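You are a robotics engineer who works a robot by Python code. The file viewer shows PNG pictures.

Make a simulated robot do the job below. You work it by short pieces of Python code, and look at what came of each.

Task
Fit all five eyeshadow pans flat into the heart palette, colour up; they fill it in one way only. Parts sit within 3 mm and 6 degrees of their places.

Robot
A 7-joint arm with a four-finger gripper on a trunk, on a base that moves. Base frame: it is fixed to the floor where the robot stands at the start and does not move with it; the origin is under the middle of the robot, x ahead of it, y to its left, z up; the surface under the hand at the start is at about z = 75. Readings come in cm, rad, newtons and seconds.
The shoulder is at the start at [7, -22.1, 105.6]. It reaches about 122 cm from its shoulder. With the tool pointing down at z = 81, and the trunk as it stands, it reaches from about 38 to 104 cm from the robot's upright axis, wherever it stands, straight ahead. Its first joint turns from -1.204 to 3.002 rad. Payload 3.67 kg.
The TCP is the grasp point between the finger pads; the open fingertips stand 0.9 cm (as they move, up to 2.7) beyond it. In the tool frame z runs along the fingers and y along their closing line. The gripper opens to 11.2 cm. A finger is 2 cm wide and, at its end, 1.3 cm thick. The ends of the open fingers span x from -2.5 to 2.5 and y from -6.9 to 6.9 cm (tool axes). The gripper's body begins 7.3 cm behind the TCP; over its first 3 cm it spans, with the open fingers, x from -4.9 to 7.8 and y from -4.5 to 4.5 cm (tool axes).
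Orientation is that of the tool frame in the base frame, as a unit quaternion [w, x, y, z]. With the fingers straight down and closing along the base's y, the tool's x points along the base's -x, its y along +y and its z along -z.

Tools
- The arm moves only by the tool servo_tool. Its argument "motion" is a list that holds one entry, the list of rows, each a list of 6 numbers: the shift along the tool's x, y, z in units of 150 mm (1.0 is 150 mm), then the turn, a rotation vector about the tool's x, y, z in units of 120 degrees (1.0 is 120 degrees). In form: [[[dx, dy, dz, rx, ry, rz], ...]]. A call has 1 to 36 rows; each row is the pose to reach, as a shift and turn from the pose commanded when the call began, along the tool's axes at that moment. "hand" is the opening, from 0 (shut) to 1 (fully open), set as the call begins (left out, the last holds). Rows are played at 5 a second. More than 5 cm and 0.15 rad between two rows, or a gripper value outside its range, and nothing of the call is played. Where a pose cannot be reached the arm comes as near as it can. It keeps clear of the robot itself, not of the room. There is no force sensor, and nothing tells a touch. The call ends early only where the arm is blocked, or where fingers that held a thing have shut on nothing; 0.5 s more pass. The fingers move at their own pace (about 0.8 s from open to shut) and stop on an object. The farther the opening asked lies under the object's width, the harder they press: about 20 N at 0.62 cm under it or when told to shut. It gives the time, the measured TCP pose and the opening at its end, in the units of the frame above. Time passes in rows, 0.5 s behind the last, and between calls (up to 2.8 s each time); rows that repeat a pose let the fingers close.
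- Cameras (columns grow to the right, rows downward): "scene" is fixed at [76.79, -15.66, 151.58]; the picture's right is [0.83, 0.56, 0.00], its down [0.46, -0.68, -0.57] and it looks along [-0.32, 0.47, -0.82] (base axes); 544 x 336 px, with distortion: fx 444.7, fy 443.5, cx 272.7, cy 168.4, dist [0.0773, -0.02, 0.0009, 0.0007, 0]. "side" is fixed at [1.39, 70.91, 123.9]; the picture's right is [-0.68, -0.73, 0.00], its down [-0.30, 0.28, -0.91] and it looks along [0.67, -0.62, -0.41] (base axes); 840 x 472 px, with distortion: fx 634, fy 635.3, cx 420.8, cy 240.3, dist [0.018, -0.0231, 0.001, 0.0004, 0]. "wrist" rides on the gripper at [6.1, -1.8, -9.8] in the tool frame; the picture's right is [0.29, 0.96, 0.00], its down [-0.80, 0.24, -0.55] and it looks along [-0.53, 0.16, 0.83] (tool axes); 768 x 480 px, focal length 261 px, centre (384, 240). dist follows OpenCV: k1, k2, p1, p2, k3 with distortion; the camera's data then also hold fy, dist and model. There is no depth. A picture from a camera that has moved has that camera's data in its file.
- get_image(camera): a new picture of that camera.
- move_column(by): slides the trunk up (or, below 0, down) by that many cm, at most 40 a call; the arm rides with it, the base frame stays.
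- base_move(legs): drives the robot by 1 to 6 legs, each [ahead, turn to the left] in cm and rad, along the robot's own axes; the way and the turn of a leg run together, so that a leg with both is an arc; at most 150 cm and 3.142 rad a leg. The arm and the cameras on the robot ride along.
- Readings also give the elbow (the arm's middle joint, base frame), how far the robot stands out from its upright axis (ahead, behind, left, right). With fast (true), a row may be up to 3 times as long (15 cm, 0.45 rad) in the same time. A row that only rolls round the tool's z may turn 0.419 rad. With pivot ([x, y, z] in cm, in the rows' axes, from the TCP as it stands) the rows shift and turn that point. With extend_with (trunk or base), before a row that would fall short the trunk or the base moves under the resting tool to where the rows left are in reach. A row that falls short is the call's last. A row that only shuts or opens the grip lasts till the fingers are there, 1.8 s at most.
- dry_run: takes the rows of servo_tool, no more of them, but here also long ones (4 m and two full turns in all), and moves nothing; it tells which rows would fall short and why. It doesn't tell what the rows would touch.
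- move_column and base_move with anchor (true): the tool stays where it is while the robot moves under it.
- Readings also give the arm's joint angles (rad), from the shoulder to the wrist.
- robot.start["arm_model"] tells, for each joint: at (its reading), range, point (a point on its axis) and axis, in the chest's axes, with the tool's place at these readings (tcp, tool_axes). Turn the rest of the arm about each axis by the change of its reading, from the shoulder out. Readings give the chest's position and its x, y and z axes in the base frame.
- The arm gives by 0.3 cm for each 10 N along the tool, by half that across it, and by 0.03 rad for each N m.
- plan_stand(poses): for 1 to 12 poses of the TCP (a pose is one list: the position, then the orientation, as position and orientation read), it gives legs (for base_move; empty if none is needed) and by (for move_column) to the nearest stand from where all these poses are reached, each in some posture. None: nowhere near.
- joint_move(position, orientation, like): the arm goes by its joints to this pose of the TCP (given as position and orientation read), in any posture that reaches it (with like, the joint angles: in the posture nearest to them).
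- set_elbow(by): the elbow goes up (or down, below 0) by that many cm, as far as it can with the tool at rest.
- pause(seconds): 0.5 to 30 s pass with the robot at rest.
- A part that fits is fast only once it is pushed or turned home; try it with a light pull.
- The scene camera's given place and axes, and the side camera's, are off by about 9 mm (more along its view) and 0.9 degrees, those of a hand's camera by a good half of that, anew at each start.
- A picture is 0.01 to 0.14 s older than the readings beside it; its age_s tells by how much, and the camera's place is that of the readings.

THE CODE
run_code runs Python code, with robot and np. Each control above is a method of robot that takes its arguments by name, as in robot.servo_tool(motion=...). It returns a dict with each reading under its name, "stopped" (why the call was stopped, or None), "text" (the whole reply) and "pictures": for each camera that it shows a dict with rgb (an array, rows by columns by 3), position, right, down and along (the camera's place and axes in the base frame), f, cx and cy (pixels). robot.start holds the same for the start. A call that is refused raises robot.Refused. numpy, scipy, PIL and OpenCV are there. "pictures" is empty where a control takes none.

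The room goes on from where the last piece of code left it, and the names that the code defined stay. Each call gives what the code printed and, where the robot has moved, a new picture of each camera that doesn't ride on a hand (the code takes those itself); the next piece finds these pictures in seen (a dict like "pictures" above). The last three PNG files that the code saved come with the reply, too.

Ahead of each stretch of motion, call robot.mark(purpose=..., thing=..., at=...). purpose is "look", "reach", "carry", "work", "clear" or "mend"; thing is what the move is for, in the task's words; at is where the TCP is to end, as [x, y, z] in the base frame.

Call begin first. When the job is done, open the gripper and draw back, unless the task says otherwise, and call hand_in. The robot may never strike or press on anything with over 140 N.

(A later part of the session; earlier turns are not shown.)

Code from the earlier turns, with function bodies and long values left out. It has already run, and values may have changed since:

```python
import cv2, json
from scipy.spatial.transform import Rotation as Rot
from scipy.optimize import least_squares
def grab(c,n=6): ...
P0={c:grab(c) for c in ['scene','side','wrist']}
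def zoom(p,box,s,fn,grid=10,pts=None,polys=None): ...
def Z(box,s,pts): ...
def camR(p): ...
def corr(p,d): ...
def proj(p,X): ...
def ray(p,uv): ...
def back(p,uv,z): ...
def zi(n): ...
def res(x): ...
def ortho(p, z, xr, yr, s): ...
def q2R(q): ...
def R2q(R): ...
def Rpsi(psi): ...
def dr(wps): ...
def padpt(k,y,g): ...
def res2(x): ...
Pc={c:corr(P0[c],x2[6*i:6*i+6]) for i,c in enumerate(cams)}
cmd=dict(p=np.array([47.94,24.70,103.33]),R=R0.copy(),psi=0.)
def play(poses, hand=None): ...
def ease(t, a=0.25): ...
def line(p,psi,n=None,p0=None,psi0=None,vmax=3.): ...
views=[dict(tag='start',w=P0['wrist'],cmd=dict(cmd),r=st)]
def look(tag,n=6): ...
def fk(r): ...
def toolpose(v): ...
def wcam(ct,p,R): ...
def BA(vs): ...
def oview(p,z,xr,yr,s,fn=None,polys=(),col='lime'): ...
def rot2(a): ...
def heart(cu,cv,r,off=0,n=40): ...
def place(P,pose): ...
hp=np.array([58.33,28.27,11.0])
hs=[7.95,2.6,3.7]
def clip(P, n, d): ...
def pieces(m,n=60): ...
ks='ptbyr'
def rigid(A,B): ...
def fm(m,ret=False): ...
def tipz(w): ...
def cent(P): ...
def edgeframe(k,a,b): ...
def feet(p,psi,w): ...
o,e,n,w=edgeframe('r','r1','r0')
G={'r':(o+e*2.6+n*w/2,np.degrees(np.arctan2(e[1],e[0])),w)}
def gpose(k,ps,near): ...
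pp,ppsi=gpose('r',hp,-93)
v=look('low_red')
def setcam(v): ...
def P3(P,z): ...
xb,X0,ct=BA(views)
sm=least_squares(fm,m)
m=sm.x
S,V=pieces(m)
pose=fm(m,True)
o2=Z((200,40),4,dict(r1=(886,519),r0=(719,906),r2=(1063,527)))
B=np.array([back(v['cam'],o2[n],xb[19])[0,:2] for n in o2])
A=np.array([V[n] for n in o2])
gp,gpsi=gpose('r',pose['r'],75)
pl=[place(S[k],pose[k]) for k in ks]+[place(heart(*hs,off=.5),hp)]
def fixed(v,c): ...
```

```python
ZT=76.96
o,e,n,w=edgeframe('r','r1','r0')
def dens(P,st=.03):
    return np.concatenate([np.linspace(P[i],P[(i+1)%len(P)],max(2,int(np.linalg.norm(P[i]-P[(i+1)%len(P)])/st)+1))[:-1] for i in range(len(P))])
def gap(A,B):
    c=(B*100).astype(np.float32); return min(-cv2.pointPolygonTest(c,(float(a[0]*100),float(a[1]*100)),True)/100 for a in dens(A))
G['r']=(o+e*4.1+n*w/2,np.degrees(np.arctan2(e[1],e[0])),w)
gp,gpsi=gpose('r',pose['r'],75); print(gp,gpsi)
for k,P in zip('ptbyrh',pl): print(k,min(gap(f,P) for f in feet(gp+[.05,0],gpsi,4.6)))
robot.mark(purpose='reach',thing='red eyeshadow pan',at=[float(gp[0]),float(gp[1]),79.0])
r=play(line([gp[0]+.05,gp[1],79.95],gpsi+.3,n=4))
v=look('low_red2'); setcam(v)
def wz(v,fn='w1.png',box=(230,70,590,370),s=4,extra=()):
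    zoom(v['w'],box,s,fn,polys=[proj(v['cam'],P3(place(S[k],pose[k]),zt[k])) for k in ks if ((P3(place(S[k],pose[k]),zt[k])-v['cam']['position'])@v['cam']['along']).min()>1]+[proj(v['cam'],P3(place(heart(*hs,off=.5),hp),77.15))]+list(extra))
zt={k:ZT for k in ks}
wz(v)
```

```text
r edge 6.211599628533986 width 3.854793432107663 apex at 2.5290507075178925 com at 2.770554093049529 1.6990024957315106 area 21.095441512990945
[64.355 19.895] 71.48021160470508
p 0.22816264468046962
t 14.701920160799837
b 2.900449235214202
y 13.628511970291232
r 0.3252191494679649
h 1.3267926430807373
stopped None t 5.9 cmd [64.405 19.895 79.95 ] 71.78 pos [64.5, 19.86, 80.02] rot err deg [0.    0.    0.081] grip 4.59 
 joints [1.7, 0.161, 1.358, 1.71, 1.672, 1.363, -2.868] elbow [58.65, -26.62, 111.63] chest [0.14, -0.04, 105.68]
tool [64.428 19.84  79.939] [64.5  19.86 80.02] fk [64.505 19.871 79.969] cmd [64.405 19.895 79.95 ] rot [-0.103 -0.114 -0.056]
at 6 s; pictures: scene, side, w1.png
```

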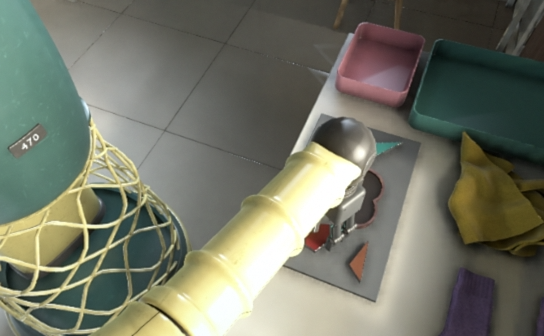

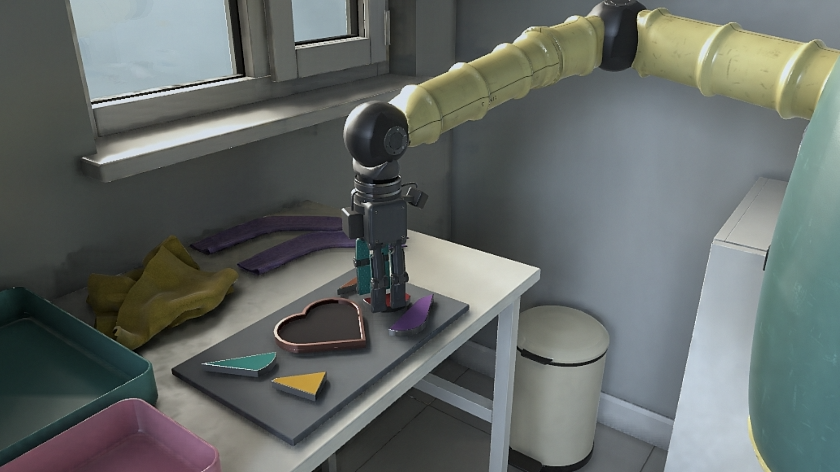

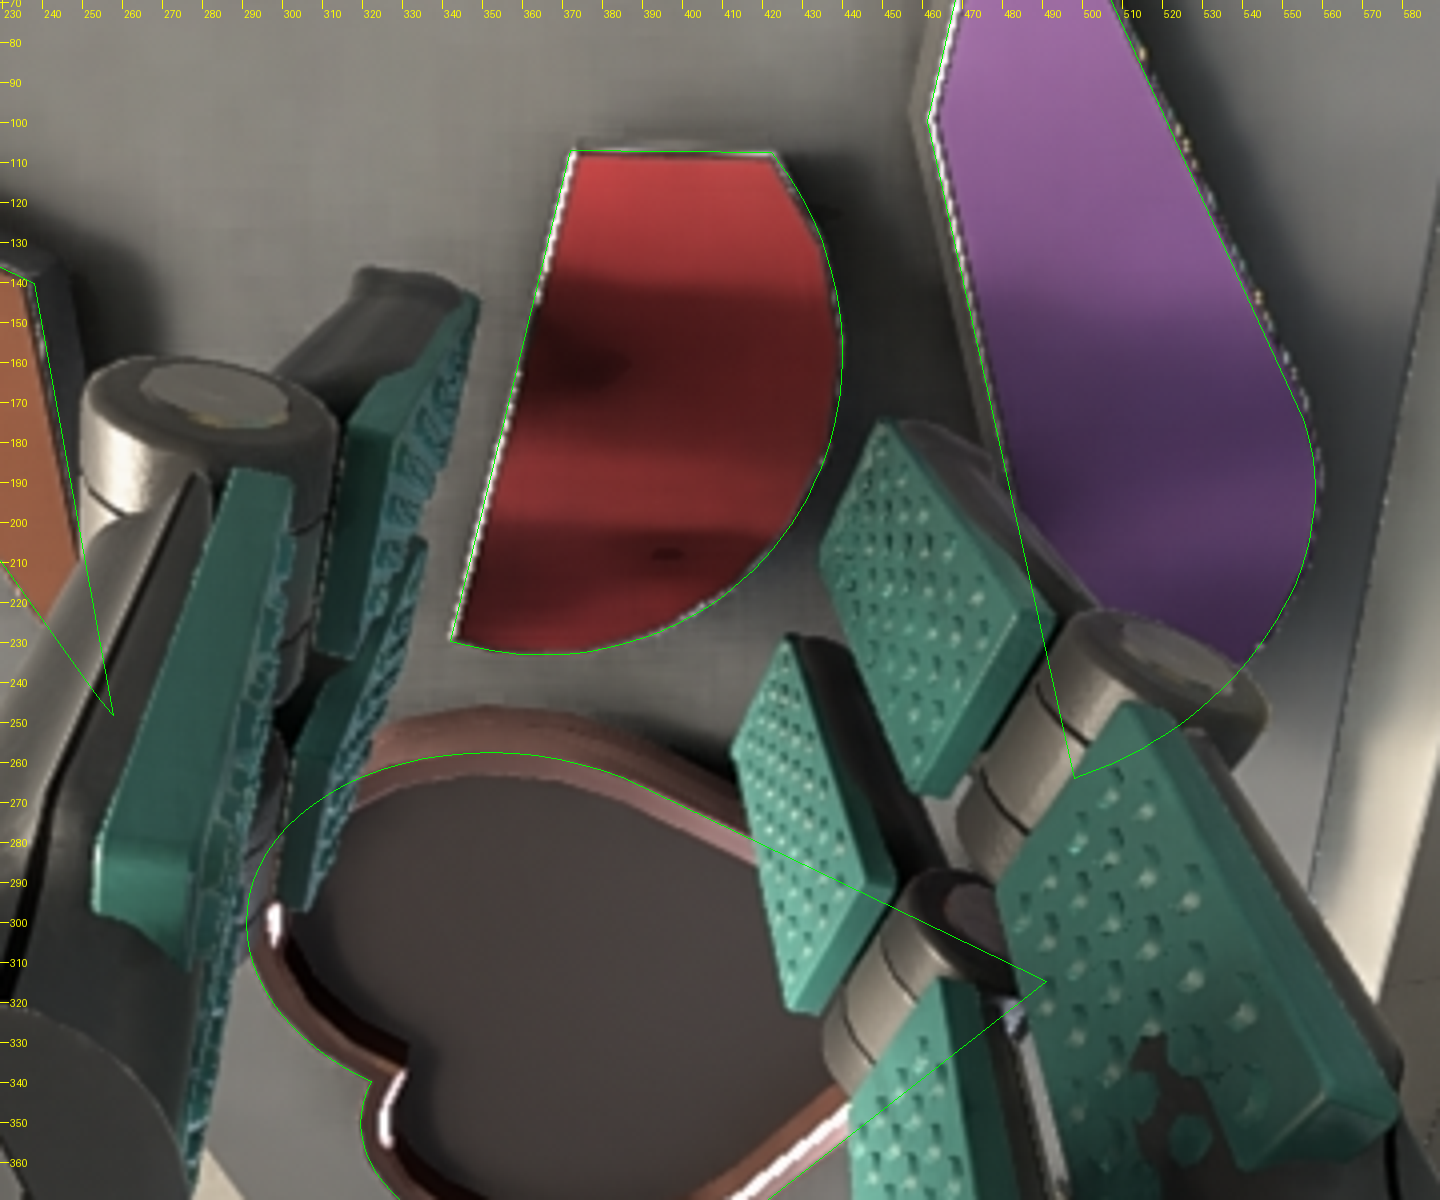

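```python
r=play(line([gp[0]+.0,gp[1]+.03,79.0],cmd['psi'],n=3))
r=play([(cmd['p'],cmd['psi'])],hand=3.25/11.2)
v=look('grip_red'); setcam(v); wz(v)
zoom(v['side'],(325,240,445,340),10,'si.png')
```

```text
stopped None t 7.0 cmd [64.355 19.925 79.   ] 71.78 pos [64.32, 19.91, 79.01] rot err deg [0.    0.    0.081] grip 4.59 
 joints [1.684, 0.161, 1.358, 1.709, 1.656, 1.361, -2.866] elbow [58.62, -26.92, 110.56] chest [0.13, -0.03, 105.67]
stopped None t 7.8 cmd [64.355 19.925 79.   ] 71.78 pos [64.37, 19.96, 79.0] rot err deg [0.026 0.16  0.081] grip 3.83 
 joints [1.684, 0.161, 1.358, 1.709, 1.658, 1.363, -2.868] elbow [58.59, -26.92, 110.4] chest [0.13, -0.04, 105.67]
tool [64.552 20.011 78.982] [64.37 19.96 79.  ] fk [64.432 19.859 79.05 ] cmd [64.355 19.925 79.   ] rot [ 0.021  0.064 -0.091]
at 8 s; pictures: scene, side, w1.png, si.png
```

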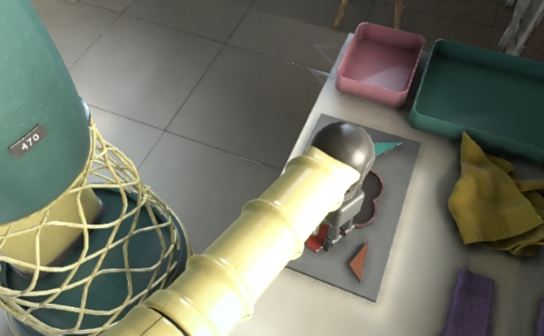

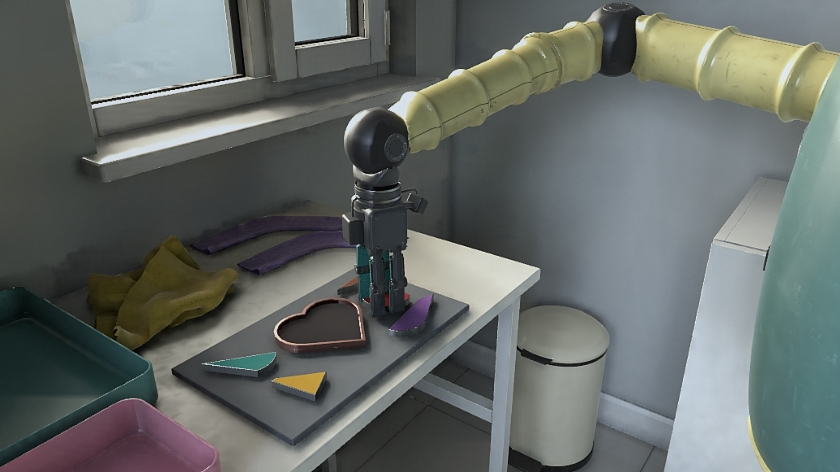

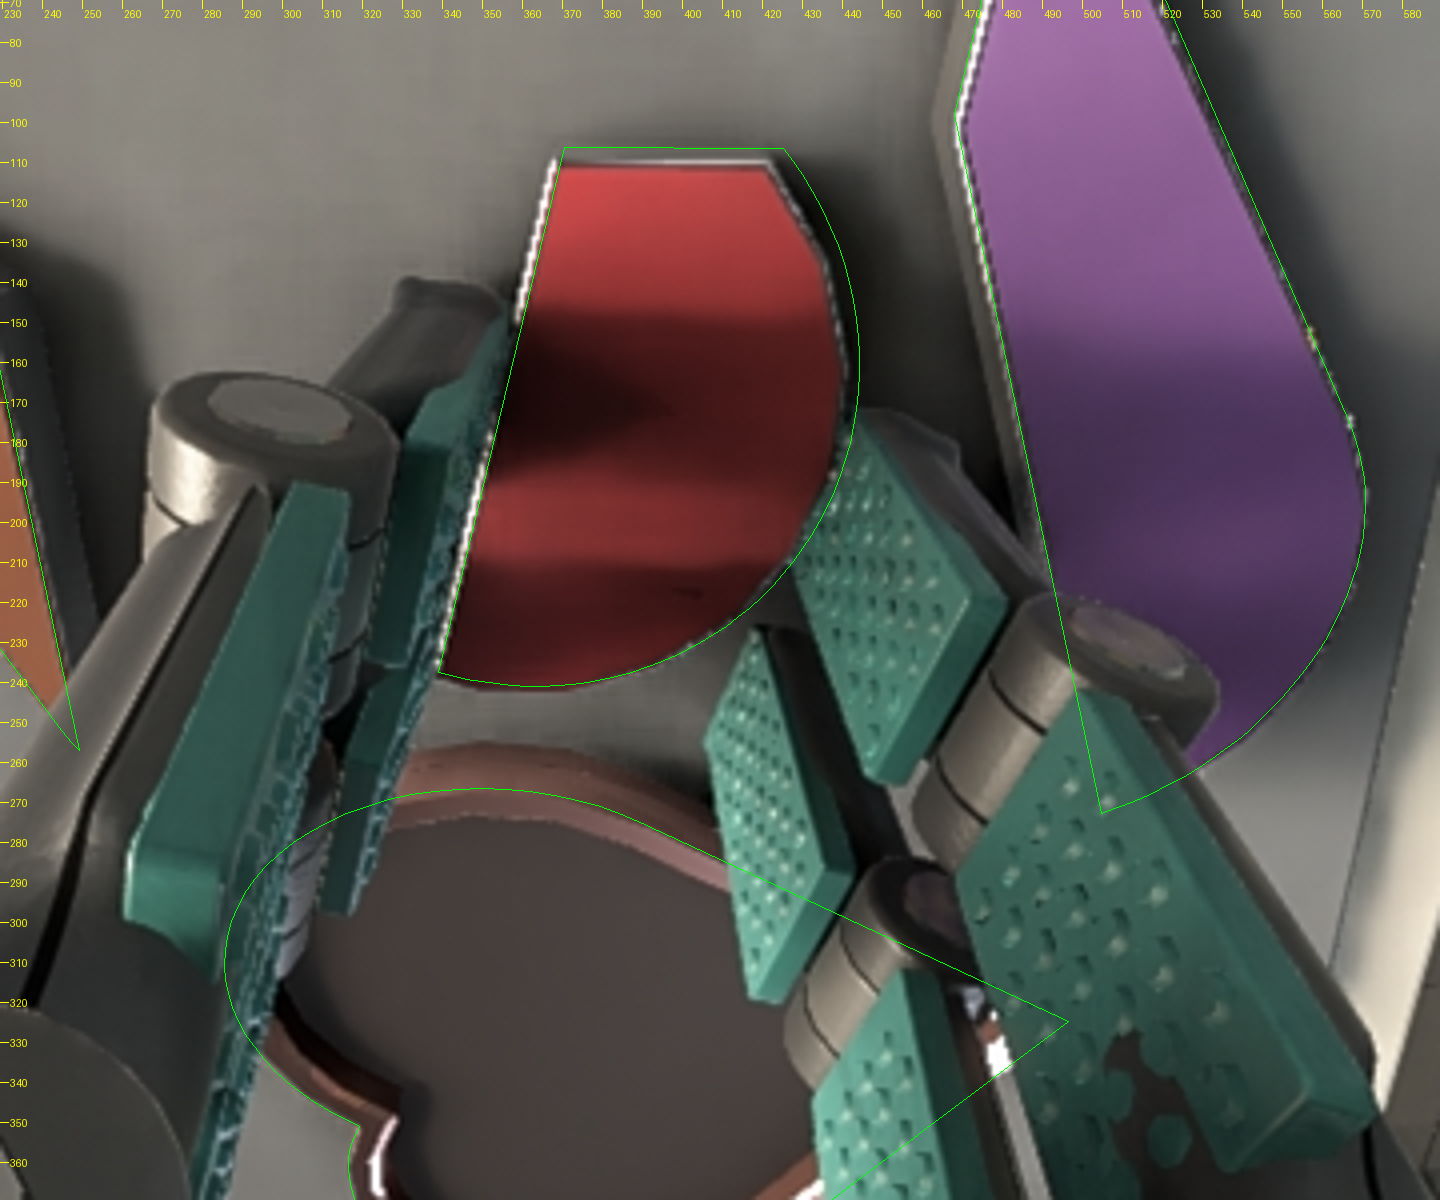

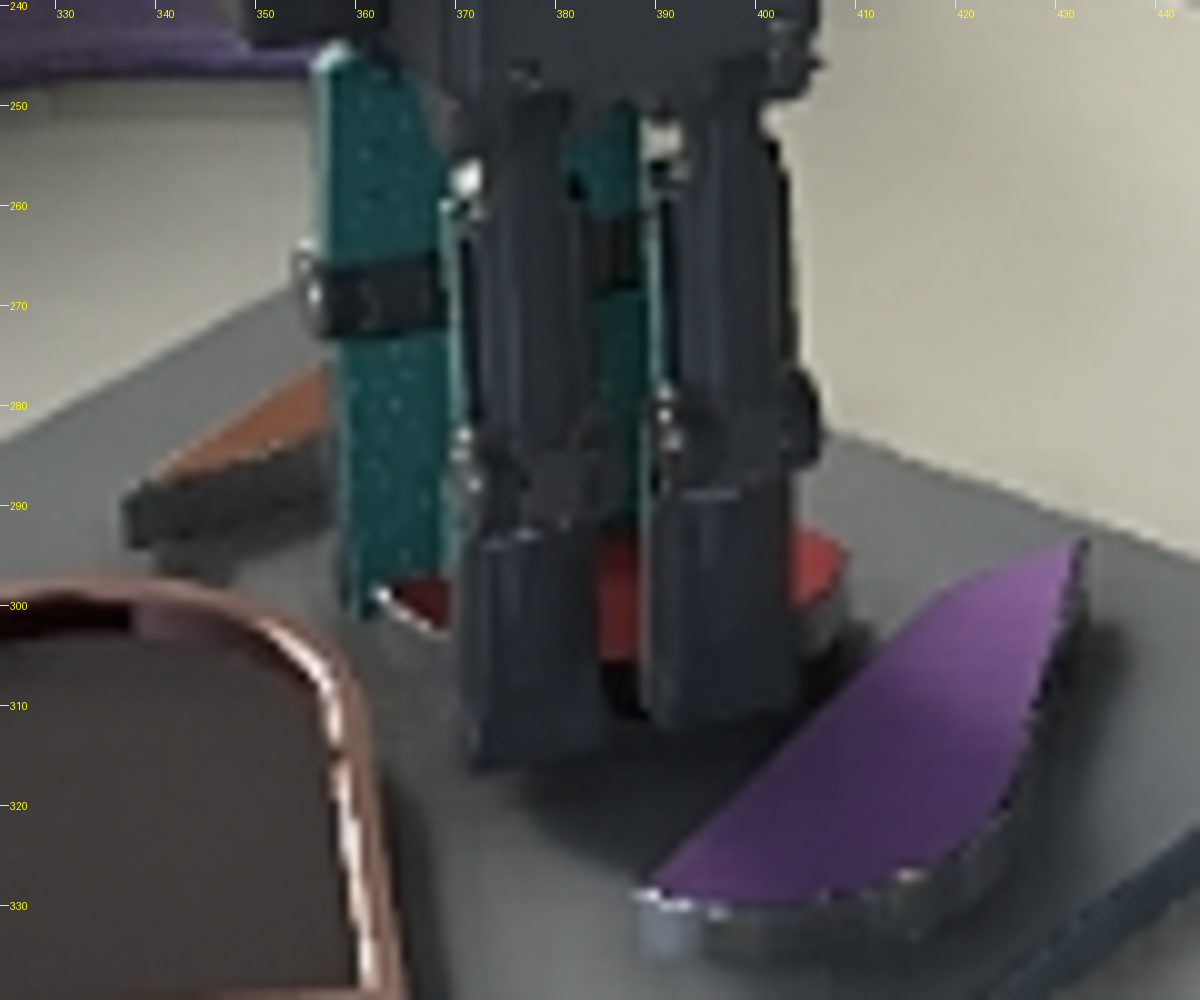

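```python
def sstep(t): t=np.clip(t,0,1); return t*t*(3-2*t)
def hop(p,psi,zc,up=(.6,1.9),vmax=3.,ndown=5):
    p0=cmd['p'].copy(); p=np.array(p,float)
    o=[(p0+[0,0,u],cmd['psi']) for u in up]
    Ln=line([p[0],p[1],p0[2]],psi,vmax=vmax)
    if len(Ln)<8: Ln=line([p[0],p[1],p0[2]],psi,n=8)
    n=len(Ln); z1=o[-1][0][2]
    for i,(q,a) in enumerate(Ln):
        t=min(1,(i+1)/3); z=z1+(zc-z1)*(1-(1-t)**2)+(p[2]-zc)*sstep((i+1-(n-ndown))/ndown)
        o.append((np.array([q[0],q[1],z]),a))
    return o
pp,ppsi=gpose('r',hp,-93); print(pp,ppsi)
robot.mark(purpose='carry',thing='red eyeshadow pan',at=[float(pp[0]),float(pp[1]),79.85])
r=play(hop([pp[0]-.15,pp[1]+.15,80.7],ppsi,82.5))
v=look('over_red'); setcam(v)
pose['r']=hp+[-.15,.15,0]; zt['r']=ZT+1.7
wz(v,box=(200,30,600,370))
zoom(v['side'],(265,240,405,360),9,'si.png')
```

```text
[68.195 25.566] -95.19972254043039
stopped None t 14.1 cmd [68.045 25.716 80.7  ] -95.2 pos [67.95, 25.82, 80.64] rot err deg [ 0.07  -0.247  0.171] grip 3.83 
 joints [1.808, 0.012, 1.232, 1.524, 1.834, 1.255, -0.054] elbow [57.75, -19.16, 116.73] chest [0.13, -0.03, 105.66]
tool [67.926 25.856 80.576] [67.95 25.82 80.64] fk [68.026 25.668 80.636] cmd [68.045 25.716 80.7  ] rot [ 0.252 -0.158  0.166]
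at 14 s; pictures: scene, side, w1.png, si.png
```

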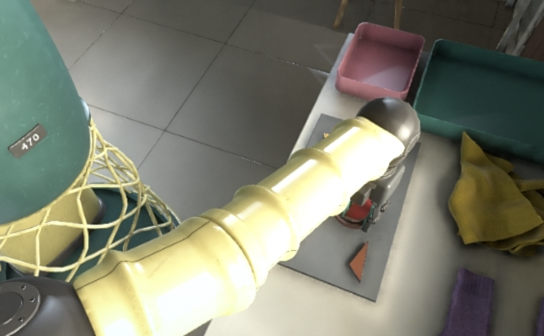

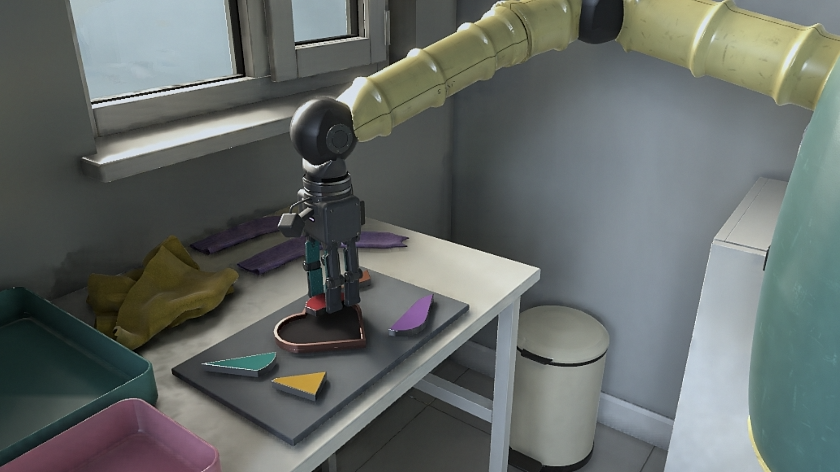

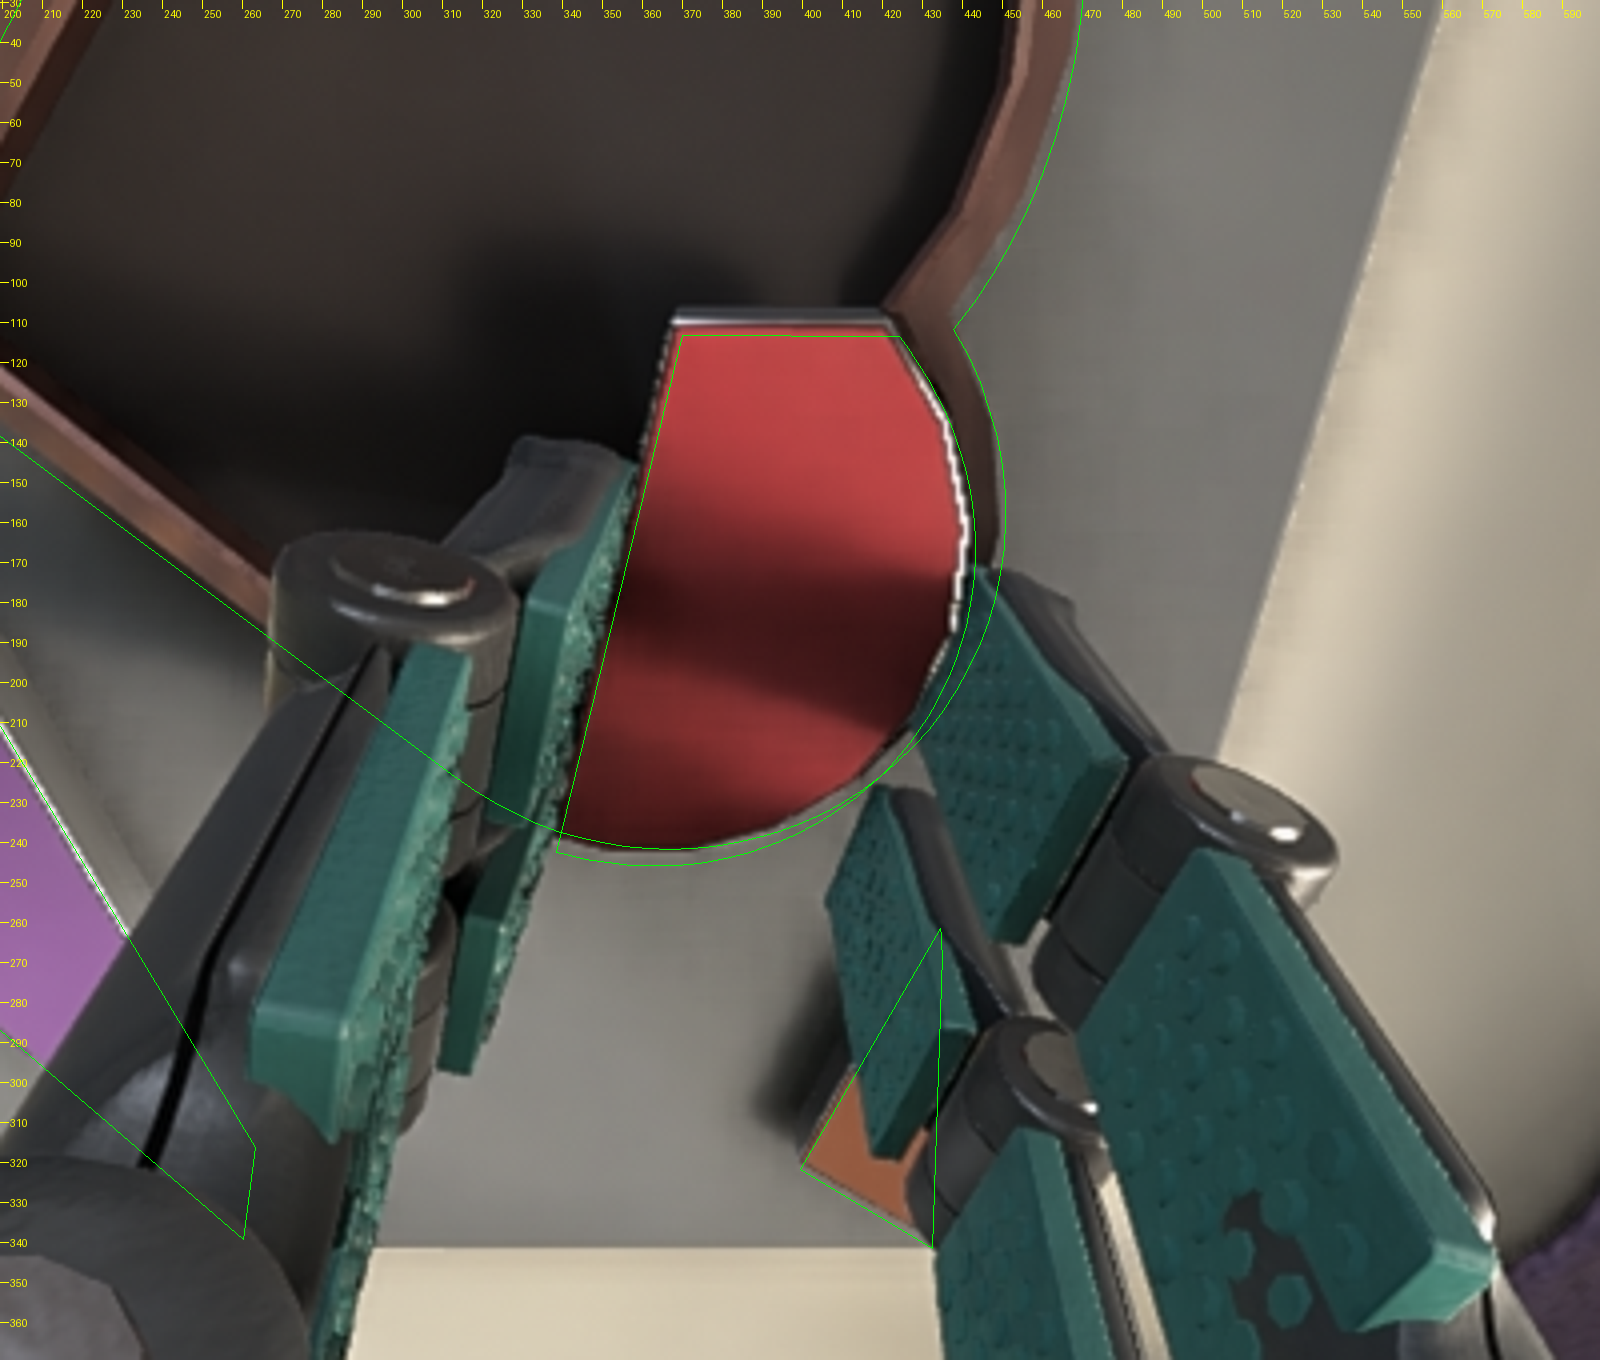

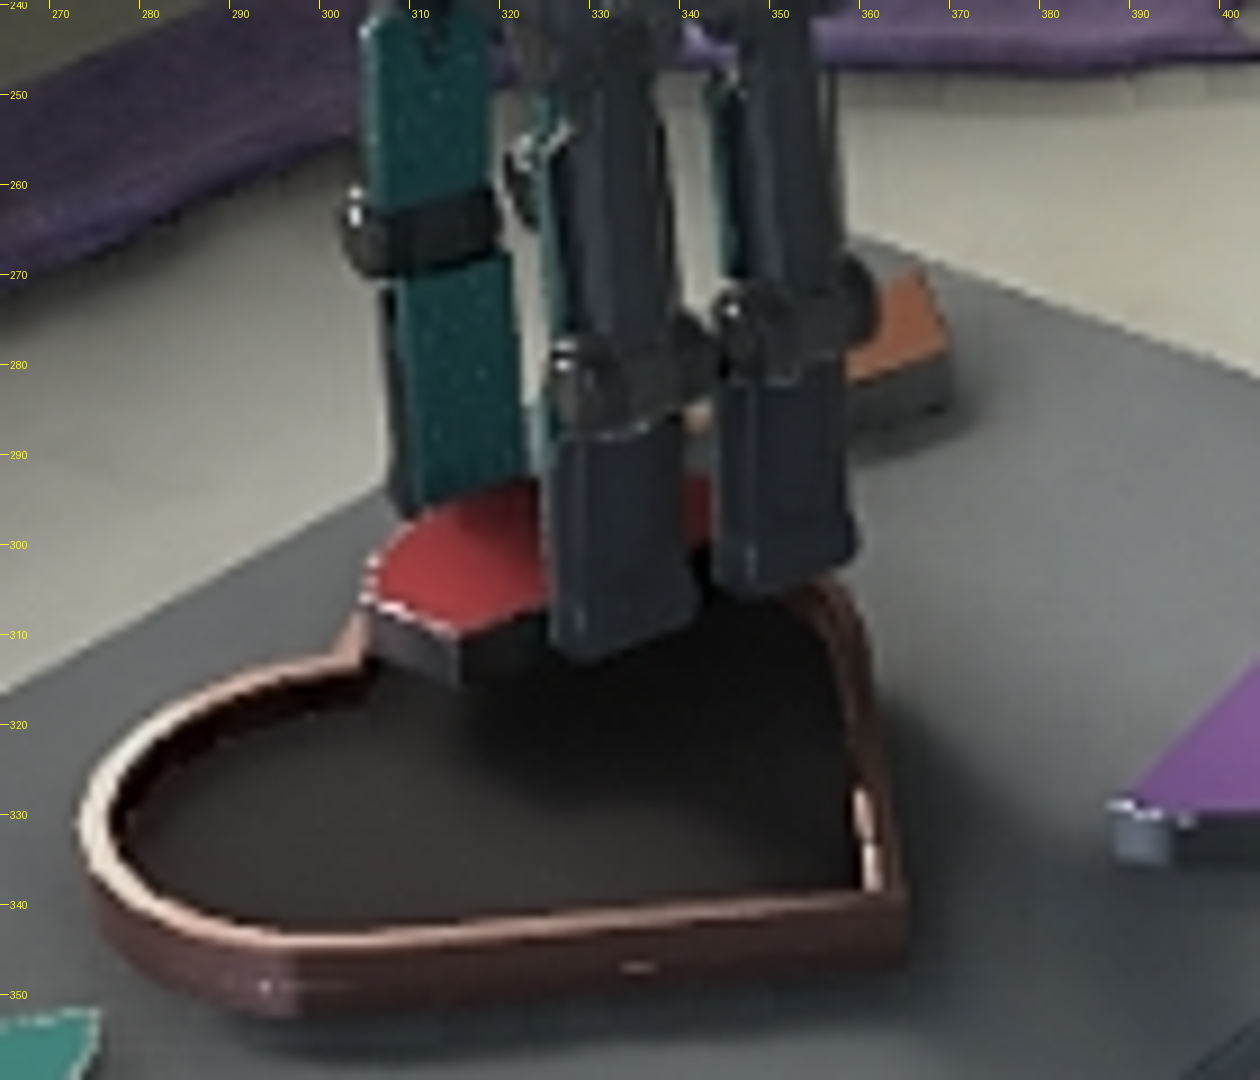

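```python
zoom(v['w'],(60,0,290,210),7,'w1.png')
zoom(v['w'],(340,0,500,180),8,'w2.png')
oview(v['cam'],77.15,(56,73),(21,38),80,'a.png',[place(heart(*hs),hp),place(heart(*hs,off=.5),hp)])
```

```text
at 14 s; pictures: w1.png, w2.png, a.png
```

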